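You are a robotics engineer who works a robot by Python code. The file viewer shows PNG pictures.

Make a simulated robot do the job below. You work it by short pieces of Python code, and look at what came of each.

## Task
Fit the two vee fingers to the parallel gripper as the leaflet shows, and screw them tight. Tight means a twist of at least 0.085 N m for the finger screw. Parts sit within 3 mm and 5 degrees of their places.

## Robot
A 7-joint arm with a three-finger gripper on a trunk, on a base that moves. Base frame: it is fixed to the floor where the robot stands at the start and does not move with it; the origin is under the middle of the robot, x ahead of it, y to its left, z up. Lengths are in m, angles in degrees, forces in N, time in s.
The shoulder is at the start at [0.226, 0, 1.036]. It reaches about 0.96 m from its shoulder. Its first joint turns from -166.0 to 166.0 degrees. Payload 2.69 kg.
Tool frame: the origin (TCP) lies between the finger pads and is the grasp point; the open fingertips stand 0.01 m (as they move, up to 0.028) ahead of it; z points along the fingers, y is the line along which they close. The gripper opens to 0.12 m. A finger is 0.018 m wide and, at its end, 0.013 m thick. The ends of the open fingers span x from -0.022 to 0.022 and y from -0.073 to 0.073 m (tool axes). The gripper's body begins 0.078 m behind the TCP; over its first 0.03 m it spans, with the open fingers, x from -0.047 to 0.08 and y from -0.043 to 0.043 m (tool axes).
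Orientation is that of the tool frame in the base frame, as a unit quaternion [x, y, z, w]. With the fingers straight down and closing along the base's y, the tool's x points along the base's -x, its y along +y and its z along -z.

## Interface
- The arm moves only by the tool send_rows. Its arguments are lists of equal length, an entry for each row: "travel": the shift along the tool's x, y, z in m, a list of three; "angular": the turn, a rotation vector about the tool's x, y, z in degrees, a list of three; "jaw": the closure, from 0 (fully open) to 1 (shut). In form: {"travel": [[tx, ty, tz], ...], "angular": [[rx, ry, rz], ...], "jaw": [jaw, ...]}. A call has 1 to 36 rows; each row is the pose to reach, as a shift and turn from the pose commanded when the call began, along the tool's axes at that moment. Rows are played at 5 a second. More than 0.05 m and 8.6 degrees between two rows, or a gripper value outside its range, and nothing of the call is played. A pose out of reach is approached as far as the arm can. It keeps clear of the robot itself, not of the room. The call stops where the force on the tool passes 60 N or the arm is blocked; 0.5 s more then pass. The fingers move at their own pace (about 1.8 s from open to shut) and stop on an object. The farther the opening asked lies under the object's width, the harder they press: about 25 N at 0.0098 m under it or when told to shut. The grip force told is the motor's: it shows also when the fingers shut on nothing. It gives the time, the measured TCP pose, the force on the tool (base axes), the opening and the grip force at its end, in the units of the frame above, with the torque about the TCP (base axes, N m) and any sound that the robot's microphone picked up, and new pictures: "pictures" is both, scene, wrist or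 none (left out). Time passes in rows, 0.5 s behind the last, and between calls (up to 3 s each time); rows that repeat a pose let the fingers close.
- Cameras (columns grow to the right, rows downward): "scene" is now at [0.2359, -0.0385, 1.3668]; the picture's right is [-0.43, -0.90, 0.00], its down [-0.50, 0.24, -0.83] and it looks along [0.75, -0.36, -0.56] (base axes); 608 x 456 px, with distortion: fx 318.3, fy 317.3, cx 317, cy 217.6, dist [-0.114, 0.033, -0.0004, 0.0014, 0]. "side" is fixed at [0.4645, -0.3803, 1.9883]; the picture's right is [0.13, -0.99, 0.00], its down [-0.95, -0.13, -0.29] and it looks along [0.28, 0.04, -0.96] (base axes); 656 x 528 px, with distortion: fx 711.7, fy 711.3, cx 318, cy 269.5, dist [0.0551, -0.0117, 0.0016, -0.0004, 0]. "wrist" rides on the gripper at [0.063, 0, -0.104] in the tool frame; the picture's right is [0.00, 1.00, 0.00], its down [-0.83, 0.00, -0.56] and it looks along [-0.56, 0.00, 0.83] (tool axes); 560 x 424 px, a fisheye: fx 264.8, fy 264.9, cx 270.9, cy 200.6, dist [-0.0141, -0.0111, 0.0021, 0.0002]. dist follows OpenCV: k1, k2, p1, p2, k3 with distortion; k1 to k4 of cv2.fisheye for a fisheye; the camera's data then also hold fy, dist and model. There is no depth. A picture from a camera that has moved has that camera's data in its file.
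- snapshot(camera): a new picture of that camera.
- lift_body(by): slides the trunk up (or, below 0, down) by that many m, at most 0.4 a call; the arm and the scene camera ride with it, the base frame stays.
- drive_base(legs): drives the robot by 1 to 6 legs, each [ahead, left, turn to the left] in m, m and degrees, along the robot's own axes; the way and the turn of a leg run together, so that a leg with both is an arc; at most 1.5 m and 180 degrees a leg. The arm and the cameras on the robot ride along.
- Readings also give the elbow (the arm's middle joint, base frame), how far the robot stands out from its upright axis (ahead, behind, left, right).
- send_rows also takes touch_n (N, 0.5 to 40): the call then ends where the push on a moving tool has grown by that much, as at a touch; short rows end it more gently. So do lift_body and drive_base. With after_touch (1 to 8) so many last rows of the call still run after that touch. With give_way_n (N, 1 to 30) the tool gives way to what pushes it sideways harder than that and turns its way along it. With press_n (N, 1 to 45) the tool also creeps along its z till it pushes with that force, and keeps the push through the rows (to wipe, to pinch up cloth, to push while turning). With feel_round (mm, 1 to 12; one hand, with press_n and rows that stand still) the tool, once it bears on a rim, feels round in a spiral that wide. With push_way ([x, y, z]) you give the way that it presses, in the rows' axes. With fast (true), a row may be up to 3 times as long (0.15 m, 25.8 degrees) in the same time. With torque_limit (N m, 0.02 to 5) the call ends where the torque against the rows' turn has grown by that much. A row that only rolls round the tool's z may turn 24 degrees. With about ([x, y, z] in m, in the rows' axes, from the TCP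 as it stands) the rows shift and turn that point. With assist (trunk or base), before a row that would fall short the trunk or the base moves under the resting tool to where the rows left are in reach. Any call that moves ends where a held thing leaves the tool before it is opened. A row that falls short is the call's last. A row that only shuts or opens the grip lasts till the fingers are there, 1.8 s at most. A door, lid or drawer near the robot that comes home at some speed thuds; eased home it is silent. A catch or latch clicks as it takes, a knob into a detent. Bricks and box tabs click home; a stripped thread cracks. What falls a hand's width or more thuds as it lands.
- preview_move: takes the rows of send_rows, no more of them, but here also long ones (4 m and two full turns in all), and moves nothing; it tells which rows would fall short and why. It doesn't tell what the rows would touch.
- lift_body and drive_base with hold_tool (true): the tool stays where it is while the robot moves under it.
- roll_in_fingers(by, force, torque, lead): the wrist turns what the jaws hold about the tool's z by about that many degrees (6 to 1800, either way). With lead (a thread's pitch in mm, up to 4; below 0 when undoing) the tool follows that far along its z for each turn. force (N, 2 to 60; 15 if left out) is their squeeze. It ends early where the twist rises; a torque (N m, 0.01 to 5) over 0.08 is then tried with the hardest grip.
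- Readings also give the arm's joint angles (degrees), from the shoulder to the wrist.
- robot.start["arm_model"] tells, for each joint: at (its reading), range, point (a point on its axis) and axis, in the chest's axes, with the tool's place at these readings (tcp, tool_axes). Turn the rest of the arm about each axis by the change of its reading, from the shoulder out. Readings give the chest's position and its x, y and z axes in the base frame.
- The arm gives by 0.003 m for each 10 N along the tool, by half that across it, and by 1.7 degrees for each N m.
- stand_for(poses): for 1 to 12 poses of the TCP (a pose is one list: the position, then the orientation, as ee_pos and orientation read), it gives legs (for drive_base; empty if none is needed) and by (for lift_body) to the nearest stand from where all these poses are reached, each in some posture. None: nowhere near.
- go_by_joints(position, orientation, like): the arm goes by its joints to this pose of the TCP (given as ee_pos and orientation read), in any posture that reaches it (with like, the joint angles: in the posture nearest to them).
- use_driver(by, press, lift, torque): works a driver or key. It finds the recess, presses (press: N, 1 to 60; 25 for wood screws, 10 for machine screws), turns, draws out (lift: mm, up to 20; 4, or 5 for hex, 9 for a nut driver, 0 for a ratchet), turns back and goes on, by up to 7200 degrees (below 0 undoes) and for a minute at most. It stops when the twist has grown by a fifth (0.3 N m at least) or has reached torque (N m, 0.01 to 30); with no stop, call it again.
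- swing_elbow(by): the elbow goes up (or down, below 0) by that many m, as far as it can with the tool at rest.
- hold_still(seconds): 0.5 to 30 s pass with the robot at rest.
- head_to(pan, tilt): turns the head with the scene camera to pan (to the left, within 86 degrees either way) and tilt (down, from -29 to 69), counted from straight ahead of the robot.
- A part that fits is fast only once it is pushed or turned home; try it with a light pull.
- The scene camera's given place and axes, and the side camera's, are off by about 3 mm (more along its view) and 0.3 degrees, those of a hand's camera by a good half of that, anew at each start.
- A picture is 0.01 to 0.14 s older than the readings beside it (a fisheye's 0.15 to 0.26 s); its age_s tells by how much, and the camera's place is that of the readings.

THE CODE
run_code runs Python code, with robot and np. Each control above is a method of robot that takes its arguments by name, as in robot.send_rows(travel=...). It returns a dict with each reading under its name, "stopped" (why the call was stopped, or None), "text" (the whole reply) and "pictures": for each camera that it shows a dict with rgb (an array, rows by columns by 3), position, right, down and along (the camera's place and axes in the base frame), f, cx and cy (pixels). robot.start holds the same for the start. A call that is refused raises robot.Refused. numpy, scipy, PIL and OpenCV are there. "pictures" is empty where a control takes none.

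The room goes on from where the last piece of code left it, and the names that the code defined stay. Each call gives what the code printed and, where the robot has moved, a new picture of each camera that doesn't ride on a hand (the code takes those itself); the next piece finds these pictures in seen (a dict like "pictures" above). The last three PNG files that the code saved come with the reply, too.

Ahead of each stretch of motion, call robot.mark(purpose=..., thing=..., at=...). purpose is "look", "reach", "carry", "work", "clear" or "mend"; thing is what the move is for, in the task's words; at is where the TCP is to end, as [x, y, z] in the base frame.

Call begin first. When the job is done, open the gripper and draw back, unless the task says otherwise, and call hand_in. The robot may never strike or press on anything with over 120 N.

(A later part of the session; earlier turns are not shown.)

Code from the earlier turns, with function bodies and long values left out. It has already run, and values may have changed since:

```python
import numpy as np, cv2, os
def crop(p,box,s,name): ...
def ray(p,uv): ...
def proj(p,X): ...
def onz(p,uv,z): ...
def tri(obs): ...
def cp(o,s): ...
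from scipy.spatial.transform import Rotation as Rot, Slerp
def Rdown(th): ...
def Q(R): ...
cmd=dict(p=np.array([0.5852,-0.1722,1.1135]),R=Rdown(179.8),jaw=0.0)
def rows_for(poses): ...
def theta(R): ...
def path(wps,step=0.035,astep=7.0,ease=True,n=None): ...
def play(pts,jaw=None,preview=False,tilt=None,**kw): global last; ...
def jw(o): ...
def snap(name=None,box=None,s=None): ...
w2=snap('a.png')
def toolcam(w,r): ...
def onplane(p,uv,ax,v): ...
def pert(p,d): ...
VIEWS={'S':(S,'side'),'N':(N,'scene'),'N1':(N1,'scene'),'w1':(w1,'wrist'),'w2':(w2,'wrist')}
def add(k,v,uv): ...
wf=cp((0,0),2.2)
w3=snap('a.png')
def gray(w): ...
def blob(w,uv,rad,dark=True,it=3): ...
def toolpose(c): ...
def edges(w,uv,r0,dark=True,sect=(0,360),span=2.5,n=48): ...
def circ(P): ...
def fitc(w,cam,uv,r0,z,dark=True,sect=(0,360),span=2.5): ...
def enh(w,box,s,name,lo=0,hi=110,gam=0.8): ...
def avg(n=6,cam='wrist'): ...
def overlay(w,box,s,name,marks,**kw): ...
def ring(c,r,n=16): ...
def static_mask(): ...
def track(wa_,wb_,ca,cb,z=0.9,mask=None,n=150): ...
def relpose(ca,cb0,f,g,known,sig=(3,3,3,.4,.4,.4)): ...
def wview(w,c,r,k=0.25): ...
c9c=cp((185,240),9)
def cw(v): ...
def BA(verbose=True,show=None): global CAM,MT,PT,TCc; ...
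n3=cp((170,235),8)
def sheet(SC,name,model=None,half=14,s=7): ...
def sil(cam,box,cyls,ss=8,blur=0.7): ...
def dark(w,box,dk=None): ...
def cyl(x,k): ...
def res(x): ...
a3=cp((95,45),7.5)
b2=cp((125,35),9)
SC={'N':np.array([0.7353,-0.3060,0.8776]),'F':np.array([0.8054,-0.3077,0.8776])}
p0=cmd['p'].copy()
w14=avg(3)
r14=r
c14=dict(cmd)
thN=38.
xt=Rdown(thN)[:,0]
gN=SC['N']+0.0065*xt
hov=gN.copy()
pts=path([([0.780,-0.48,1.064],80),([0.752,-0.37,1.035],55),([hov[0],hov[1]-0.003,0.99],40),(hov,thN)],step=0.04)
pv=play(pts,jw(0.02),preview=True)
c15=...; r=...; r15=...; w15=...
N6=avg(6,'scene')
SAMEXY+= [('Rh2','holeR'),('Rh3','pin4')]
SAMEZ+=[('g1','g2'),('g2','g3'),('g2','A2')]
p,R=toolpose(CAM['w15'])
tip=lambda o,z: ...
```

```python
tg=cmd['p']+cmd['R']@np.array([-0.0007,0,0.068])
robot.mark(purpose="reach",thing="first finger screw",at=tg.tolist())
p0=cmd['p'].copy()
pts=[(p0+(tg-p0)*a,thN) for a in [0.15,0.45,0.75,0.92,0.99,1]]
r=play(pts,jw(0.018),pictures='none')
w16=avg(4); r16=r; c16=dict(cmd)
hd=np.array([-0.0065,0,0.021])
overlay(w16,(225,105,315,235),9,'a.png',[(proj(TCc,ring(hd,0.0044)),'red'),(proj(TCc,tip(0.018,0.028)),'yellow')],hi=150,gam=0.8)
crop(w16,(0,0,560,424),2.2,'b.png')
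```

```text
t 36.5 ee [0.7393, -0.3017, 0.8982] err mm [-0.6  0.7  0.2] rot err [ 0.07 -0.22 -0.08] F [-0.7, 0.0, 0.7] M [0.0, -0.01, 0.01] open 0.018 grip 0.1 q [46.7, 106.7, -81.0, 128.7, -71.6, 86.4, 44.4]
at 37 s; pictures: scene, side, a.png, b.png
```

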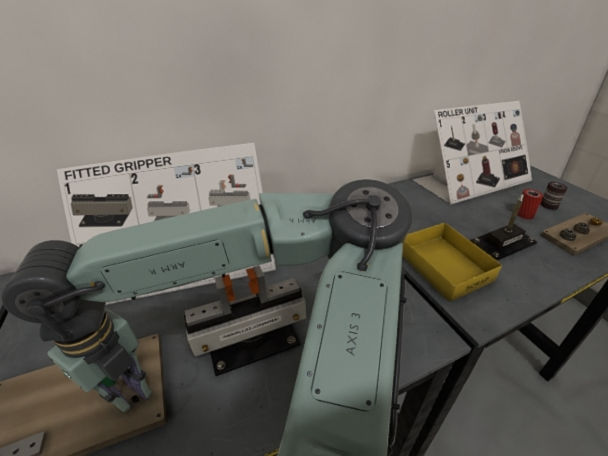

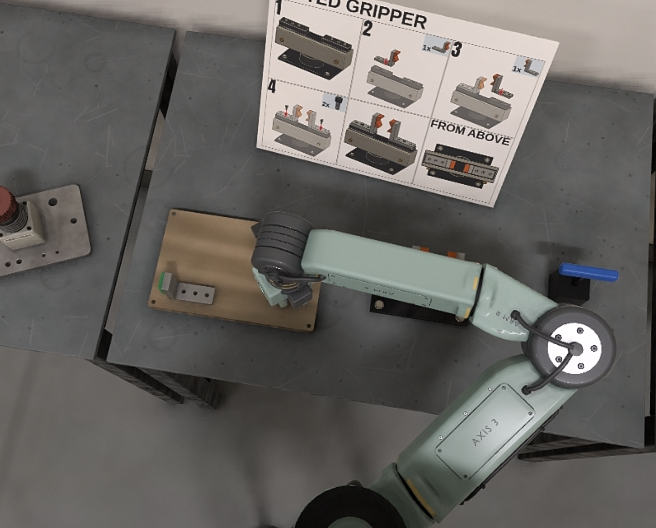

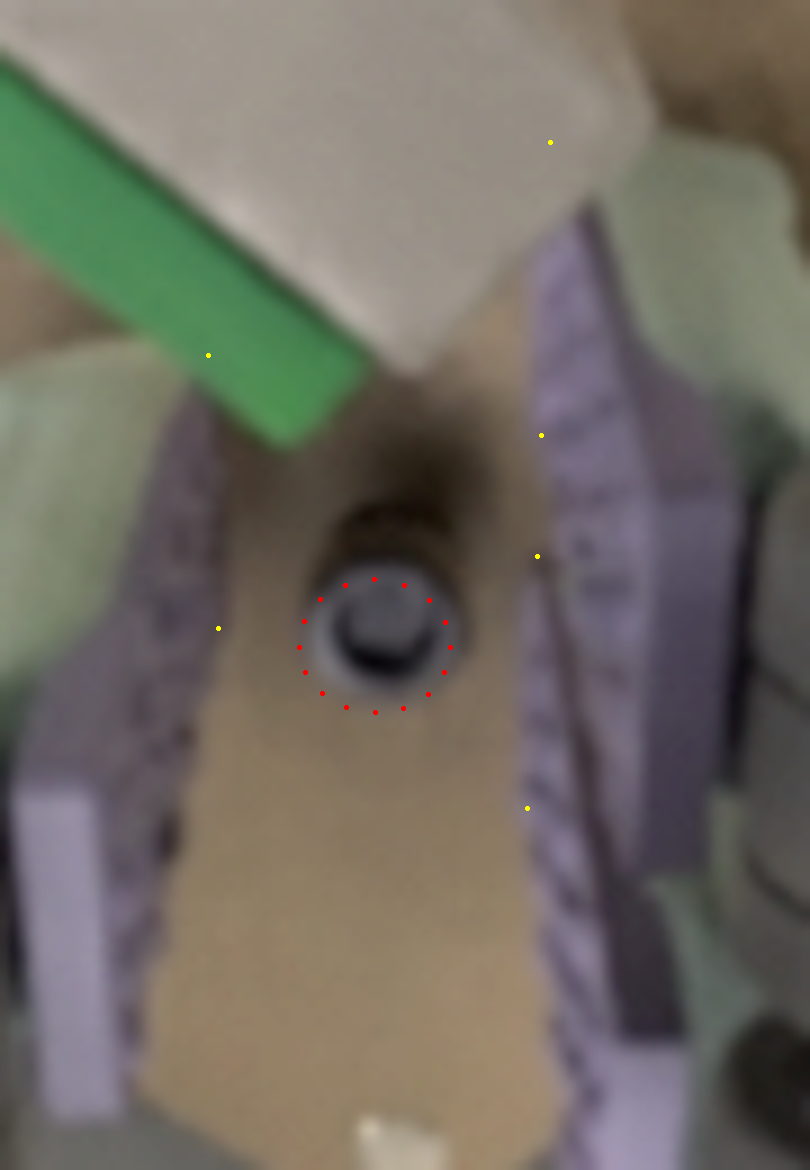

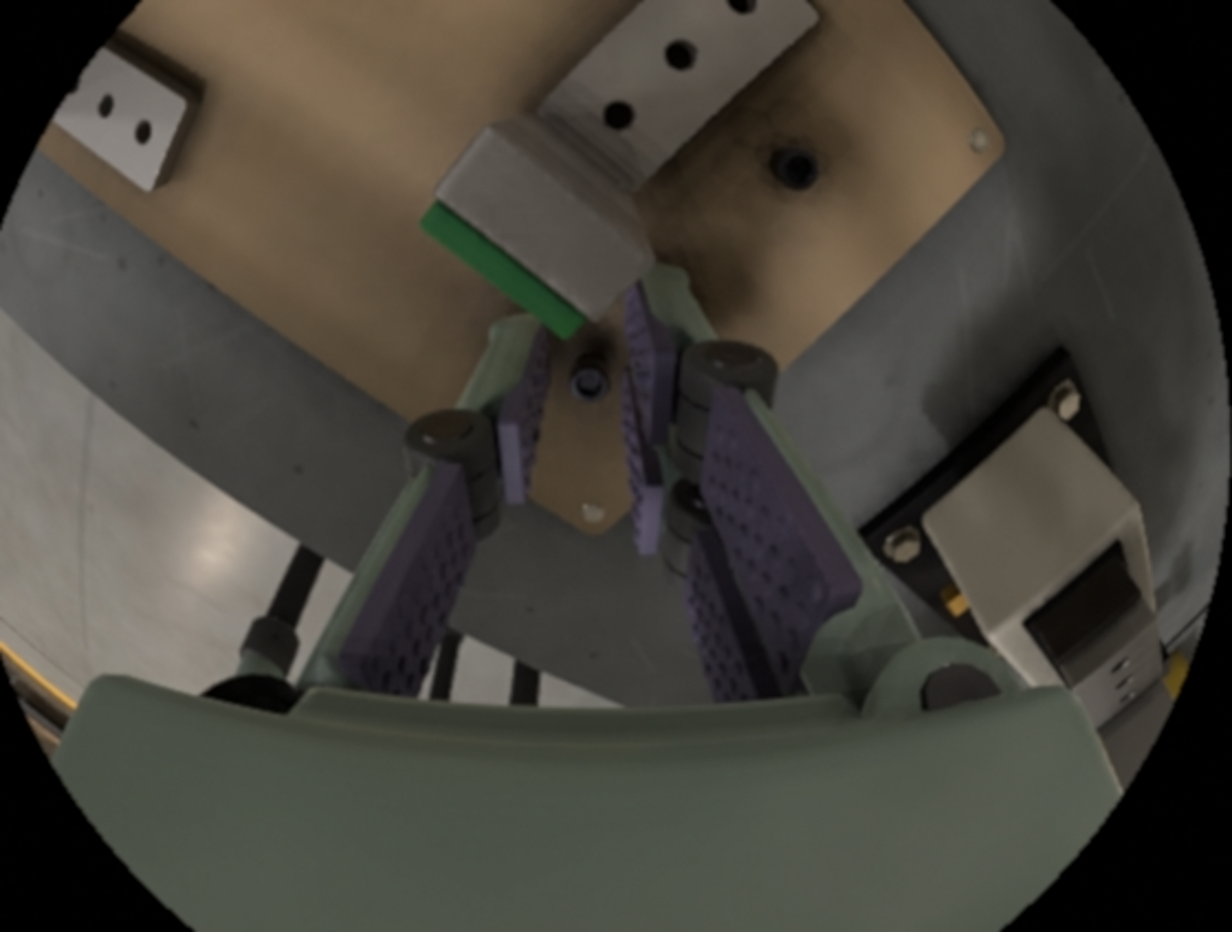

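```python
VIEWS['w16']=(wview(w16,c16,r16),'wrist'); a16=cp((225,105),9)
add('g1','w16',fitc(w16,cw('w16'),wf(619,115),6.4,0.8753,span=2)[0]); add('g2','w16',fitc(w16,cw('w16'),wf(681,55),6.4,0.8753,span=2)[0])
add('trayNR','w16',wf(592,512)); add('trayFR','w16',wf(979,140))
a15=cp((215,50),5.5)
add('scN','w16',a16(384,628)); add('scN','w15',a15(290,466)); add('scN','w3',a3(120,160)); add('scN','w2',b2(132,142))
add('scF','w15',a15(638,92)); add('scF','w3',a3(388,861)); add('scF','w2',b2(362,819)); add('scF','w16',wf(797,171))
add('padS','w16',a16(287,452)); add('padS','w15',a15(258,315))
add('boltL','w15',wf(842,446)); add('boltL','w16',wf(902,545))
BA(show=['g1','g2','scN','scF','trayNR','padS','boltL'])
p,R=toolpose(CAM['w16']); print(p,theta(R),R[:,2],cmd['p'])
for k in ['scN','trayNR','g1','padS']: print(k,R.T@(PT[k]-p))
```

```text
cost 116.59752066595563 tips [0.9254 0.0944]
{'side': array([ 0.8452, -0.244 ,  1.6565, -0.1849,  0.0626,  0.0021]), 'scene': array([-0.3202, -1.9305, -5.1932, -0.0149,  0.0053, -0.0314]), 'wrist': array([ 1.3133,  1.7377,  4.1003,  0.0865,  0.405 , -0.0748])}
{'N': [0.13, -0.1, 0.22, 0.01, 0.05, -0.01], 'N1': [-0.18, -0.22, -0.78, -0.02, -0.05, 0.01], 'w1': [0.5, 0.09, 1.1, -0.05, 0.07, 0.04], 'w2': [1.06, -1.19, 1.37, 0.1, 0.06, -0.08], 'w3': [0.68, -0.08, -1.4, -0.04, -0.08, 0.02], 'w5': [-0.67, -0.34, 0.63, -0.04, 0.02, -0.02], 'w7': [-0.14, -0.16, 0.63, 0.05, -0.02, -0.04], 'w8': [-0.28, -0.49, -1.01, 0.12, -0.0, 0.18], 'w9': [-0.47, 0.57, 1.03, 0.0, 0.0, 0.02], 'w11': [-0.18, 0.16, -0.08, -0.13, -0.1, 0.12], 'w10': [0.0, 0.0, -0.0, 0.0, 0.0, -0.0], 'w14': [-0.93, -0.75, 0.23, 0.14, 0.01, -0.09], 'w15': [-1.17, 1.4, -1.25, -0.0, 0.07, -0.03], 'w16': [-0.89, 1.45, -1.08, -0.07, -0.07, -0.17]}
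cam in tool [ 0.0604  0.0007 -0.1028]
trayNR [ 0.697  -0.3358  0.8696] 0.37
boltL [ 0.7487 -0.4437  0.8616] 0.41
g1 [ 0.7874 -0.2711  0.8776] 0.24
g2 [ 0.8061 -0.2722  0.8776] 0.26
padS [ 0.7589 -0.2823  0.9295] 0.27
scN [ 0.7347 -0.3051  0.8798] 0.18
scF [ 0.8042 -0.3071  0.8792] 0.6
[ 0.7385 -0.3019  0.8998] 38.05697901637536 [-0.0003  0.002  -1.    ] [ 0.7399 -0.3024  0.898 ]
scN [-0.005   0.0002  0.02  ]
trayNR [-0.0536  0.0012  0.0302]
g1 [0.0575 0.0059 0.0223]
padS [ 0.0282 -0.0029 -0.0297]
at 37 s; pictures: none, as the robot has not moved
```

```python
tg=cmd['p']+cmd['R']@np.array([0.0012,0.0002,0.0])
robot.mark(purpose="reach",thing="first finger screw",at=tg.tolist())
r=play([(tg,thN),(tg,thN),(tg,thN)],[jw(0.015),jw(0.012),1.0],pictures='none')
w17=avg(4); r17=r; c17=dict(cmd)
overlay(w17,(225,105,315,235),9,'a.png',[(proj(TCc,ring(hd,0.0044)),'red'),(proj(TCc,tip(0.0085,0.028)),'yellow')],hi=150,gam=0.8)
```

```text
t 37.4 ee [0.7399, -0.302, 0.899] err mm [-1.  -0.2  1. ] rot err [ 0.07 -0.22 -0.08] F [-0.2, -0.3, 0.1] M [-0.02, 0.0, 0.01] open 0.0098 grip 24.9 q [46.7, 106.6, -81.0, 128.6, -71.7, 86.4, 44.3]
at 37 s; pictures: scene, side, a.png
```

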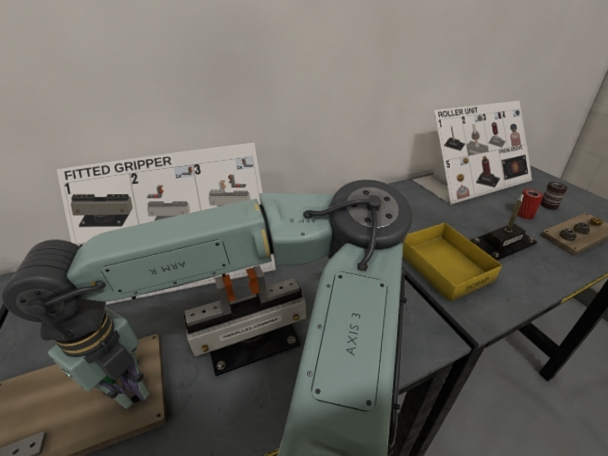

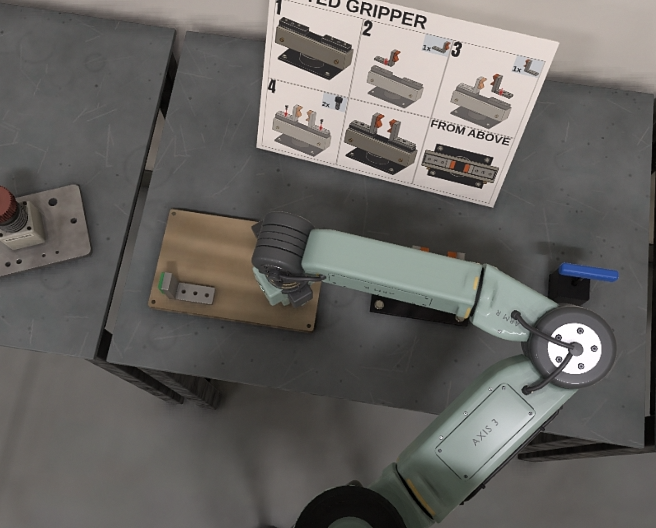

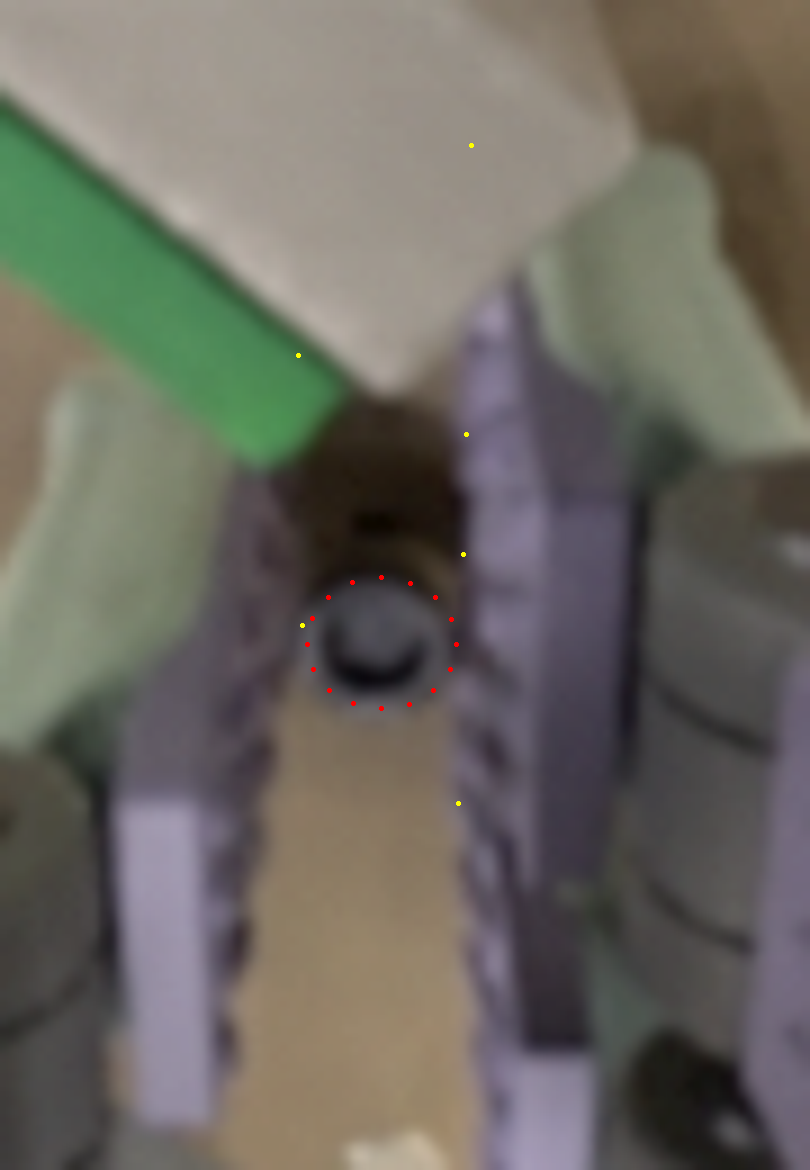

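```python
tg=np.array([0.7922,-0.4379,1.016]); p0=cmd['p'].copy()
robot.mark(purpose="carry",thing="first finger screw",at=tg.tolist())
up=[(p0+[0,0,d],thN) for d in [0.004,0.012,0.026,0.05]]
sv=dict(cmd); cmd['p']=up[-1][0]
rest=path([(p0+[0.001,-0.006,0.095],41),([0.765,-0.365,1.034],66),([0.790,-0.43,1.028],86),(tg,88.5)],step=0.033,ease=False)
cmd.update(sv)
rest=rest[:-1]+[((rest[-2][0]*0.25+tg*0.75),rest[-2][1]*0.25+88.5*0.75),(tg,88.5),(tg,88.5)]
r=play(up+rest,pictures='none')
w18=avg(5); r18=r; c18=dict(cmd); N7=avg(4,'scene')
overlay(w18,(225,85,315,215),9,'a.png',[(proj(TCc,ring(hd,0.0044)),'red')],hi=170,gam=0.8)
crop(N7,(170,235,325,360),8,'b.png')
```

```text
t 40.5 ee [0.7905, -0.439, 1.018] err mm [-1.7 -1.1  2. ] rot err [ 0.08  0.08 -0.12] F [0.2, 0.2, -0.5] M [0.0, -0.01, 0.02] open 0.0098 grip 25.5 q [62.6, 106.1, -65.8, 114.6, -64.5, 104.0, -29.9]
at 41 s; pictures: scene, side, a.png, b.png
```

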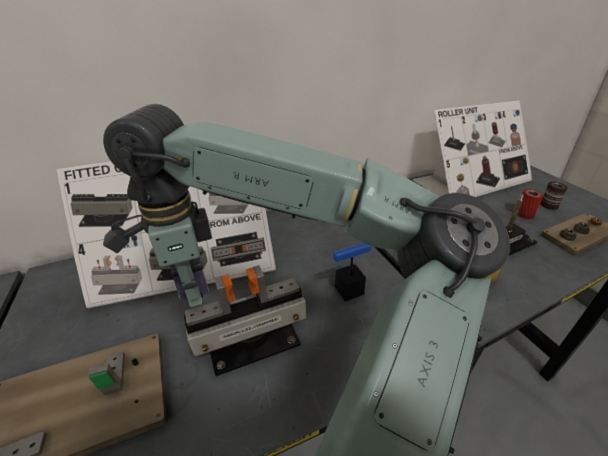

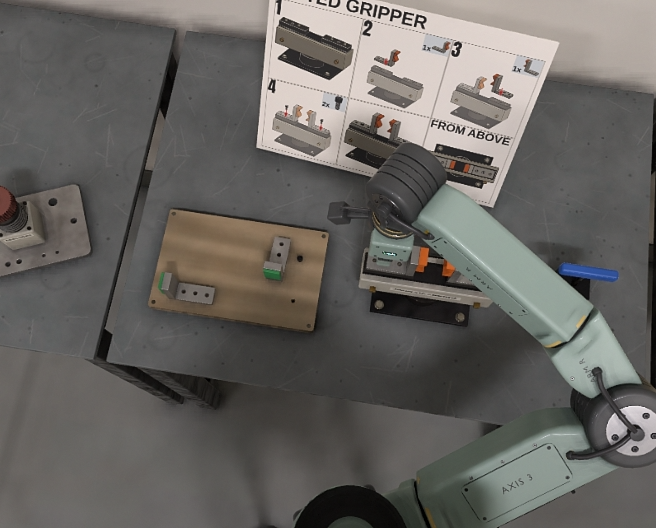

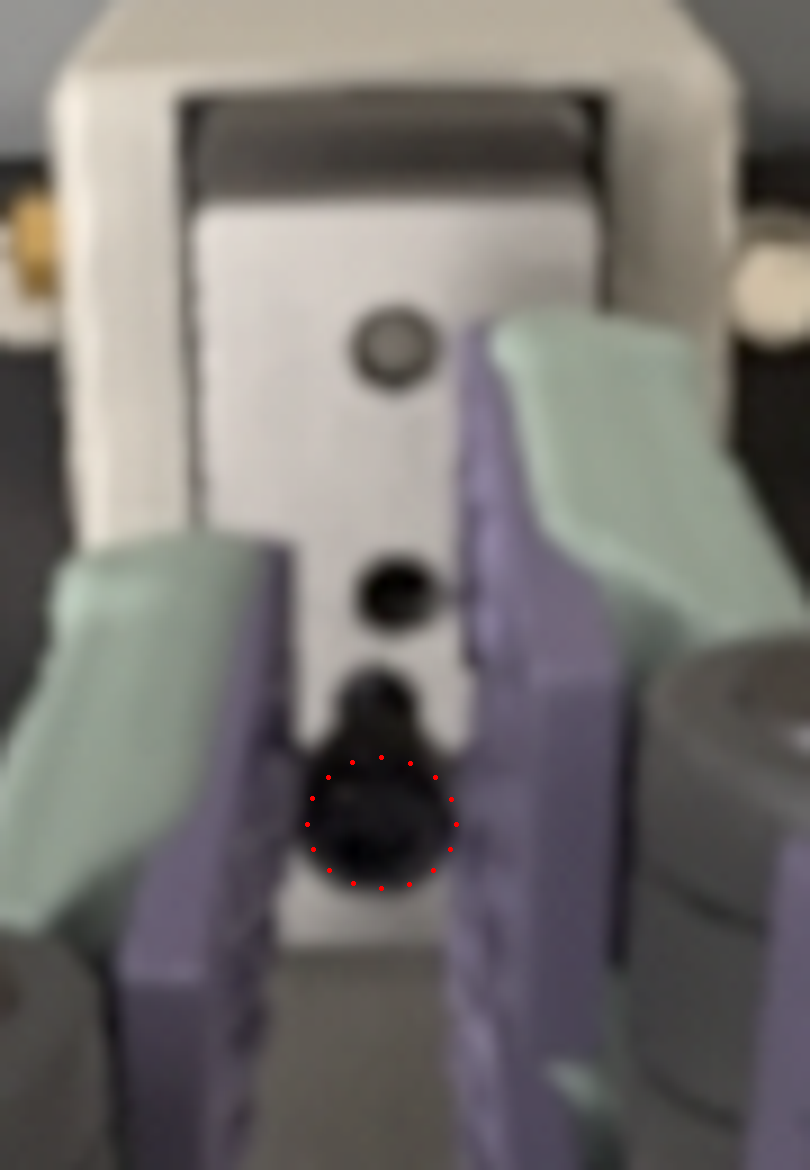

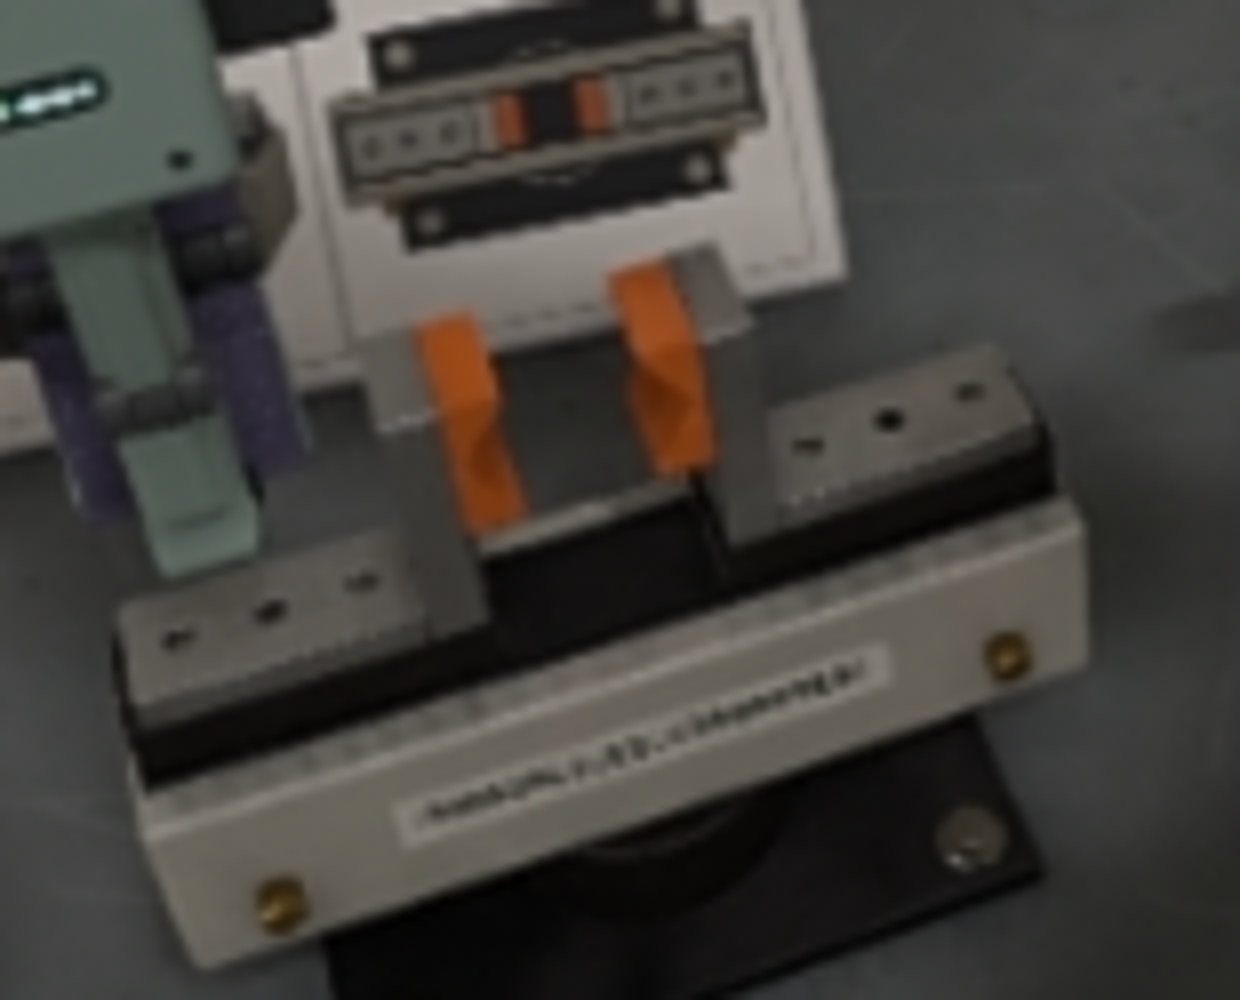

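```python
a18=cp((225,85),9)
VIEWS['w18']=(wview(w18,c18,r18),'wrist')
o3=fitc(w18,cw('w18'),a18(396,348),4.8,0.957,span=1.6); o2_=fitc(w18,cw('w18'),a18(398,595),4.5,0.957,span=1.6); print(o3,o2_)
def two_holes(cam,uvA,uvB,d,R):
    # plane normal = vertical in tool frame
    n=R.T@np.array([0,0,-1.]); rA,rB=ray(cam,uvA),ray(cam,uvB); A=rA/(rA@n);B=rB/(rB@n); s=d/np.linalg.norm(A-B)
    return cam['position']+A*s,cam['position']+B*s
Rw=toolpose(cw('w18'))[1]
print('holes in tool by spacing',two_holes(TCc,o3[0],o2_[0],0.019,Rw))
print('hole in tool by pose',onplane(TCc,o2_[0],2,1.016-0.957))
ht=fitc(w17,TCc,a16(377,647),5.5,0.0205,span=1.5); print('recess',ht)
hh=fitc(w18,TCc,a18(378,826),8,0.0205,sect=(35,145),span=2.); print('head',hh)
for z in [0.036,0.038,0.040,0.042,0.044]: print(z,fitc(w18,TCc,a18(377,703),4.3,z,sect=(180,360),span=1.8))
```

```text
(array([268.3813, 123.2597]), array([ 0.7926, -0.4271,  0.957 ]), np.float64(0.0064115333526843414), np.float64(4.367692311594475e-05)) (array([268.5676, 150.7472]), array([ 0.7923, -0.4463,  0.957 ]), np.float64(0.006145124062346095), np.float64(0.0001188735866782999))
holes in tool by spacing (array([0.0113, 0.0006, 0.0585]), array([-0.0077,  0.0008,  0.0585]))
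hole in tool by pose [-0.0079  0.0008  0.059 ]
recess (array([265.8636, 176.6979]), array([-0.0066, -0.0006,  0.0205]), np.float64(0.00616488597396499), np.float64(0.00021910749148178064))
head (array([266.237 , 175.7426]), array([-0.006 , -0.0004,  0.0205]), np.float64(0.009887171458474363), np.float64(8.730358881017224e-05))
0.036 (array([266.294, 162.653]), array([-0.0057, -0.0005,  0.036 ]), np.float64(0.005232732609328358), np.float64(5.128856997395563e-05))
0.038 (array([266.294, 162.653]), array([-0.0067, -0.0005,  0.038 ]), np.float64(0.005308146961042939), np.float64(5.202789240310601e-05))
0.04 (array([266.294, 162.653]), array([-0.0076, -0.0005,  0.04  ]), np.float64(0.005383564798473315), np.float64(5.2767123568459526e-05))
0.042 (array([266.294, 162.653]), array([-0.0086, -0.0005,  0.042 ]), np.float64(0.005458992743691592), np.float64(5.3506400888609336e-05))
0.044 (array([266.294, 162.653]), array([-0.0095, -0.0006,  0.044 ]), np.float64(0.005534413863634018), np.float64(5.424568532363538e-05))
at 41 s; pictures: none, as the robot has not moved
```

```python
p0=cmd['p'].copy(); d=cmd['R']@np.array([-0.0014,0.0013,0]); 
robot.mark(purpose="carry",thing="first finger screw",at=(p0+d+[0,0,-0.029]).tolist())
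pts=[(p0+d+[0,0,-z],88.5) for z in [0.004,0.010,0.015,0.0175,0.018]]
r=play(pts,pictures='none')
w19=avg(5); r19=r; c19=dict(cmd)
enh(w19,(225,85,315,215),9,'a.png',hi=170,gam=0.8)
```

```text
t 41.8 ee [0.7924, -0.4399, 0.998] err mm [-1.1 -0.6  0. ] rot err [ 0.08  0.08 -0.12] F [-0.1, -0.1, -0.4] M [0.02, -0.01, 0.04] open 0.0098 grip 25.0 q [62.9, 104.7, -67.7, 116.2, -66.4, 102.6, -29.6]
at 42 s; pictures: scene, side, a.png
```

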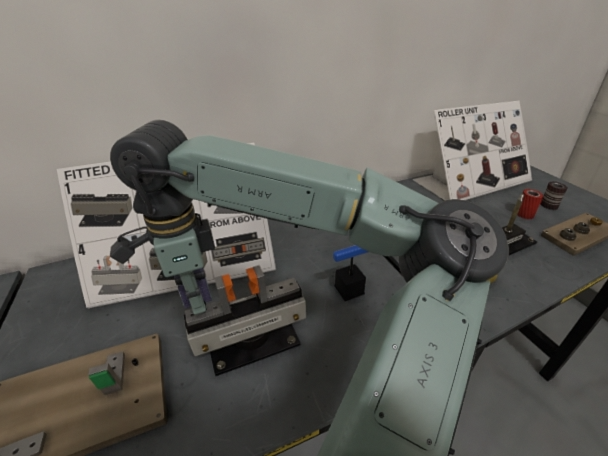

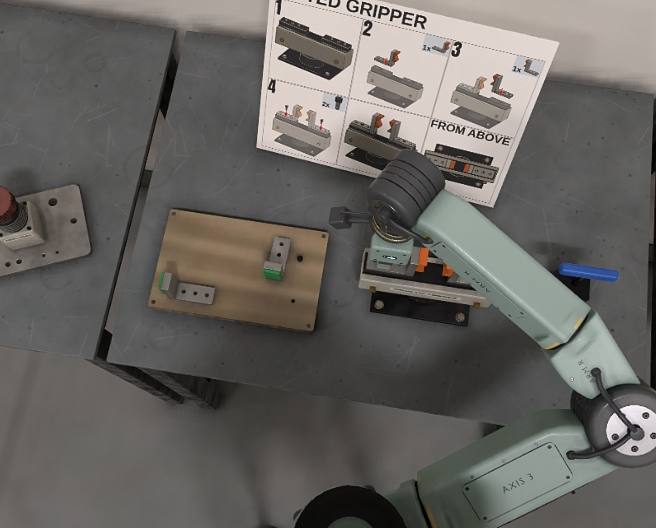

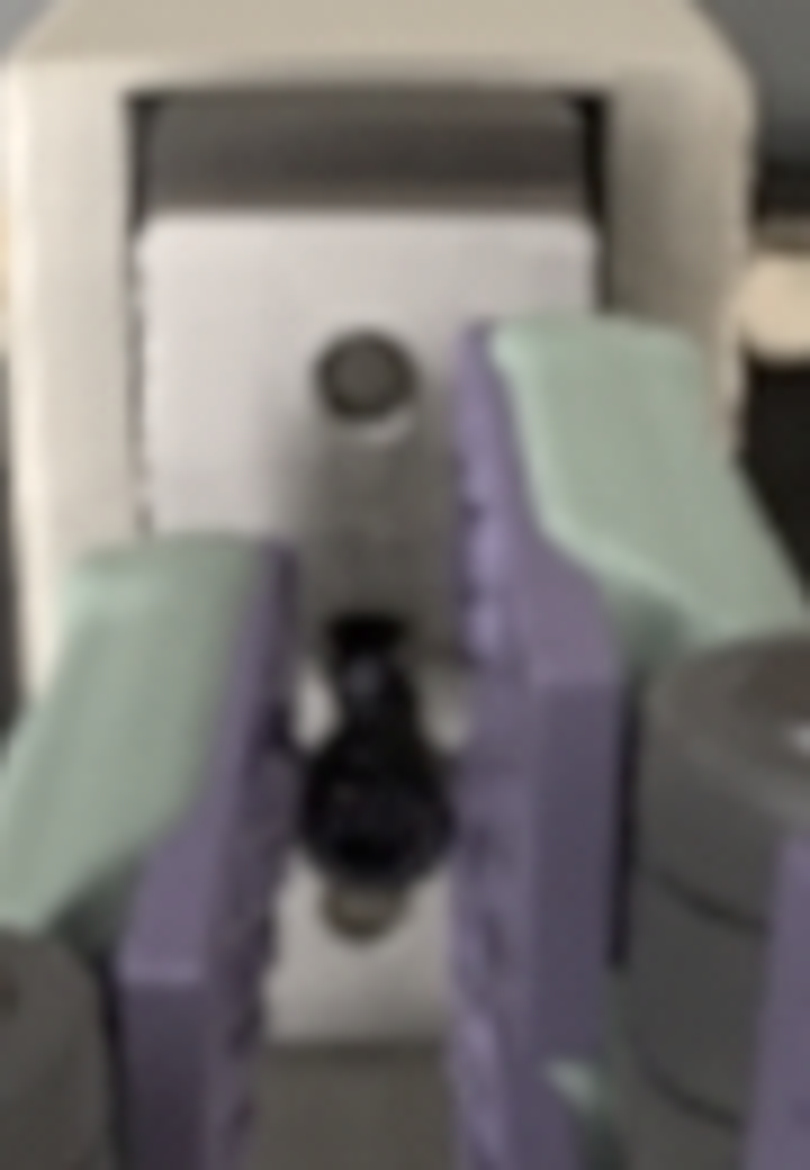

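```python
o3=fitc(w19,TCc,a18(366,377),5.5,0.041,span=1.5,sect=(140,400)); o1=fitc(w19,TCc,a18(364,905),4.6,0.041,span=1.5,sect=(0,180)); om=fitc(w19,TCc,a18(367,655),5,0.041,span=1.5,sect=(170,370))
print(o3,o1,om,sep='\n')
Rw=Rot.from_quat(r19['orientation']).as_matrix()
A,B=two_holes(TCc,o3[0],o1[0],0.038,Rdown(88.5)); print(A,B,(A+B)/2)
```

```text
(array([265.0919, 126.6216]), array([ 0.0146, -0.0012,  0.041 ]), np.float64(0.006459379334438942), np.float64(7.72792594777606e-05))
(array([264.7361, 185.247 ]), array([-0.0238, -0.0015,  0.041 ]), np.float64(0.0059451793312344375), np.float64(6.935576715895892e-05))
(array([265.1593, 156.1806]), array([-0.0038, -0.0012,  0.041 ]), np.float64(0.005275212955412725), np.float64(0.00019775271148866682))
[ 0.0151 -0.0012  0.0394] [-0.0229 -0.0015  0.0394] [-0.0039 -0.0014  0.0394]
at 42 s; pictures: none, as the robot has not moved
```

```python
p0=cmd['p'].copy(); d=cmd['R']@np.array([0.0020,-0.0008,0]); 
robot.mark(purpose="carry",thing="first finger screw",at=(p0+d+[0,0,-0.011]).tolist())
pts=[(p0+d+[0,0,-z],88.5) for z in [0.0,0.001,0.0025,0.004,0.006,0.008,0.0095,0.011,0.012,0.013,0.014,0.015]]
r=play(pts,touch_n=2.5,pictures='none'); pl=p0+d; print(pl)
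w20=avg(5); r20=r
enh(w20,(225,85,315,215),9,'a.png',hi=170,gam=0.8); crop(avg(3,'scene'),(170,235,325,360),8,'b.png')
```

```text
STOPPED stopped in row 10: the force on the tool changed by as much as was asked; the commanded pose now lies on the row's line, as far along as the tool got
t 44.3 ee [0.7912, -0.4374, 0.9895] err mm [0. 0. 0.] rot err [ 0.    0.16 -0.12] F [0.3, -0.5, 0.3] M [-0.02, 0.02, 0.06] open 0.0098 grip 24.8 q [62.8, 104.1, -68.5, 117.1, -67.2, 101.9, -29.1]
[ 0.7927 -0.4373  0.998 ]
at 44 s; pictures: scene, side, a.png, b.png
```

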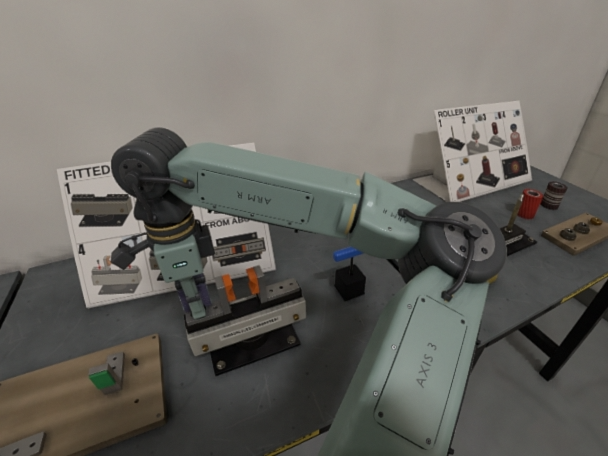

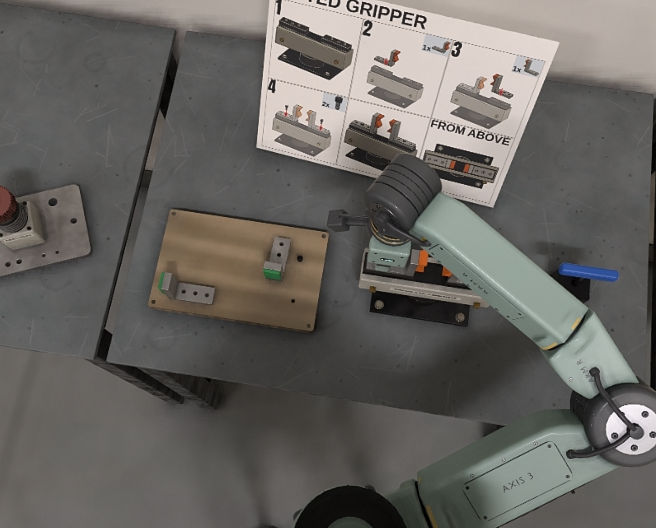

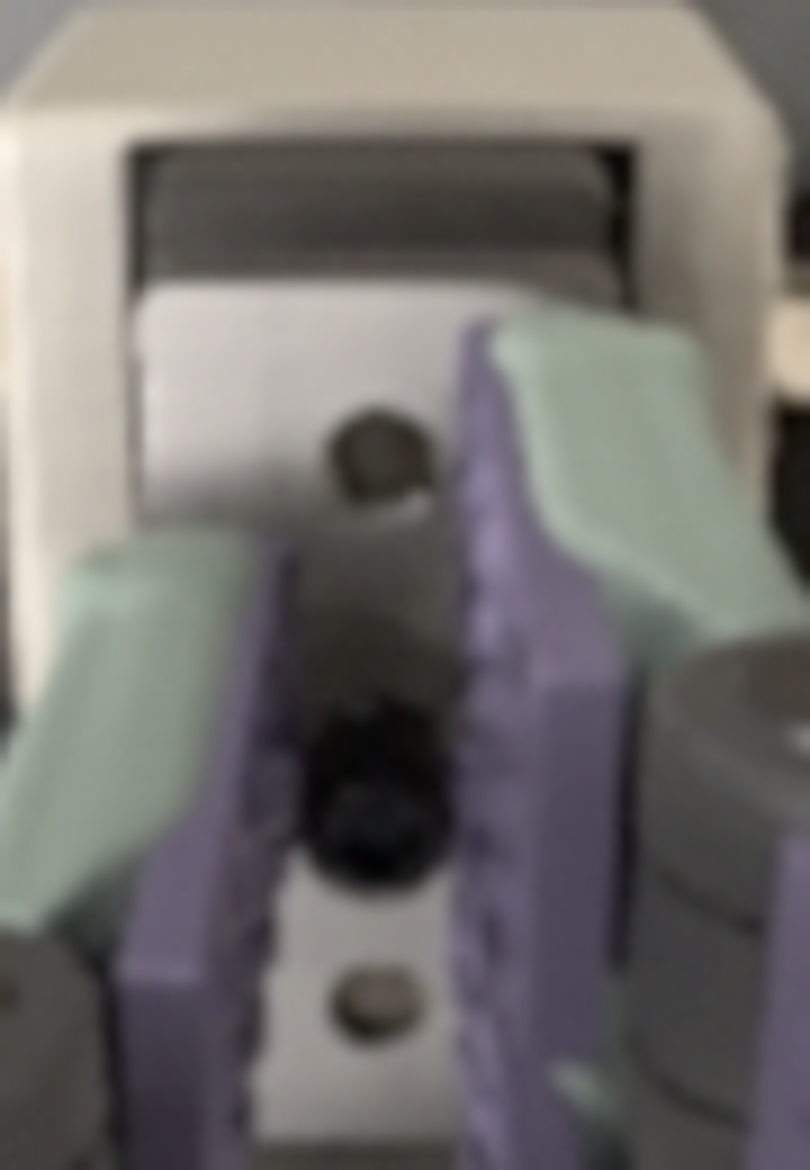

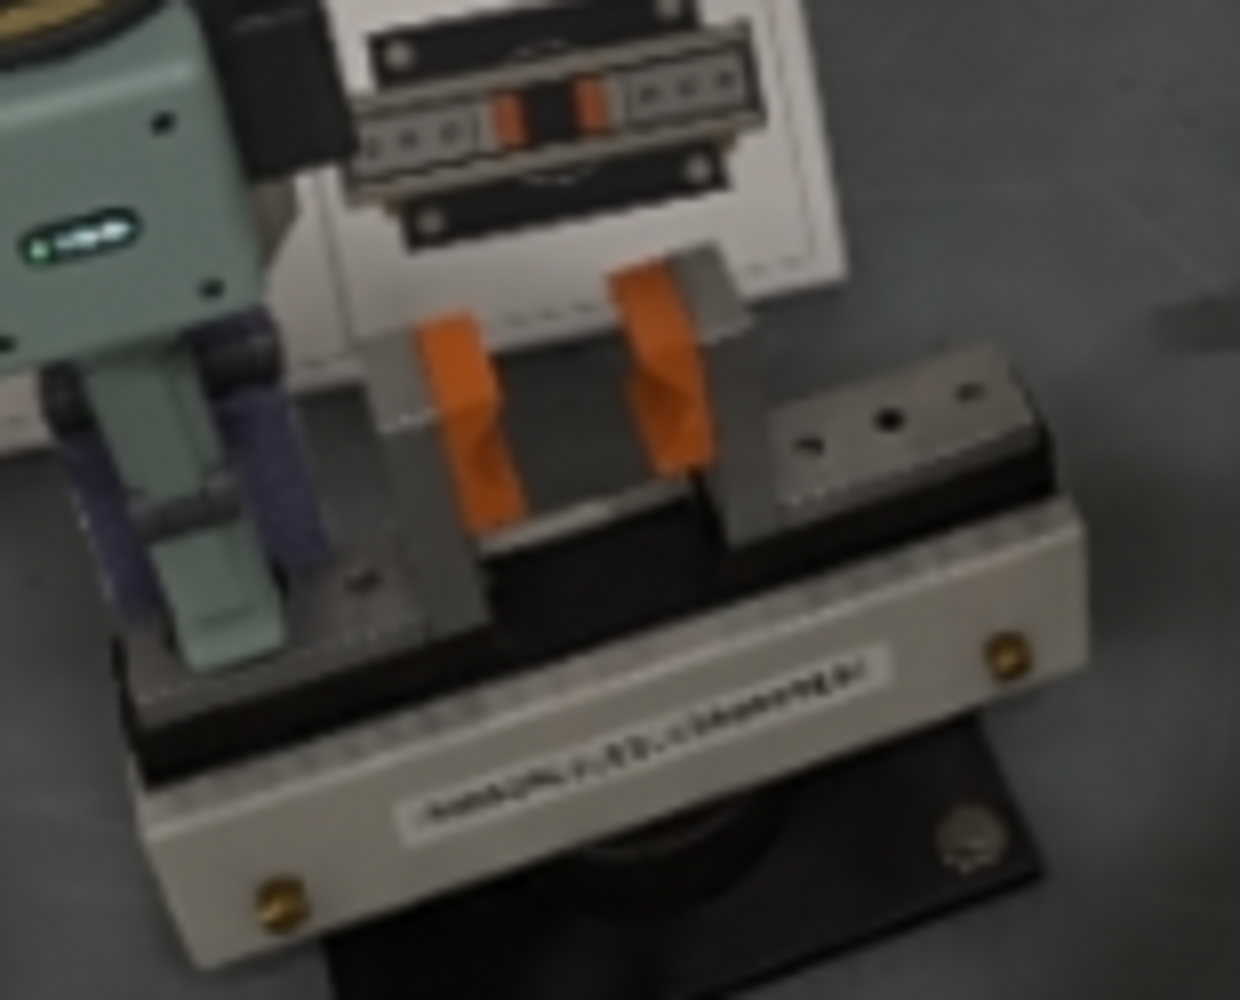

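```python
o3=fitc(w20,TCc,a18(381,457),5.7,0.031,span=1.5,sect=(140,400)); o1=fitc(w20,TCc,a18(376,1003),4.8,0.031,span=1.5,sect=(0,360))
A,B=two_holes(TCc,o3[0],o1[0],0.038,Rdown(88.5)); print(o3,o1,A,B,(A+B)/2,sep='\n')
print(fitc(w20,TCc,a18(378,826),8,0.0205,sect=(35,145),span=2.))
```

```text
(array([266.7904, 135.3996]), array([ 0.0128, -0.0002,  0.031 ]), np.float64(0.00623898496616231), np.float64(9.391404203494628e-05))
(array([266.3665, 196.1813]), array([-0.0256, -0.0004,  0.031 ]), np.float64(0.006401657782489197), np.float64(8.882179964235523e-05))
[ 0.0134 -0.0002  0.0296]
[-0.0246 -0.0004  0.0296]
[-0.0056 -0.0003  0.0296]
(array([266.1853, 176.4599]), array([-0.0064, -0.0004,  0.0205]), np.float64(0.009428100842810271), np.float64(6.635145770102594e-05))
at 44 s; pictures: none, as the robot has not moved
```

```python
cmd['p']=np.array([0.7927,-0.4373,0.9878]); p0=cmd['p'].copy()
robot.mark(purpose="clear",thing="first finger screw",at=(p0+[0,0.002,0.022]).tolist())
r=play([(p0,88.5),(p0+[0,0,0.004],88.5),(p0+[0,0,0.013],88.5),(p0+[0,0.002,0.022],88.5)],jw(0.019),pictures='none')
w21=avg(4); r21=r; c21=dict(cmd)
thF=85.5; hov=np.array([0.8045,-0.314,0.922])
robot.mark(purpose="reach",thing="second finger screw",at=hov.tolist())
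pts=path([([0.796,-0.395,1.014],87.8),([0.803,-0.33,0.975],86),([0.8045,-0.315,0.94],thF),(hov,thF)],step=0.032)
r=play(pts+[pts[-1]],pictures='none')
w22=avg(4); r22=r; c22=dict(cmd)
enh(w21,(225,85,315,215),9,'a.png',hi=170,gam=0.8); crop(w22,(0,0,560,424),2.2,'b.png'); N8=avg(4,'scene'); S8=avg(4,'side'); crop(N8,(170,235,325,360),8,'c.png')
```

```text
t 46.4 ee [0.7918, -0.4357, 1.0107] err mm [-0.9 -0.4  0.9] rot err [ 0.    0.16 -0.12] F [-0.3, 0.1, -0.4] M [-0.03, -0.01, 0.0] open 0.019 grip 0.0 q [62.2, 105.8, -66.5, 115.2, -65.1, 103.4, -29.3]
t 48.4 ee [0.8062, -0.3147, 0.9234] err mm [ 1.7 -0.7  1.4] rot err [ 0.01  0.32 -0.12] F [-0.1, 0.0, -0.6] M [-0.02, 0.01, 0.01] open 0.019 grip 0.0 q [44.7, 105.3, -80.4, 116.1, -71.9, 91.7, -12.5]
at 48 s; pictures: scene, side, a.png, b.png, c.png
```

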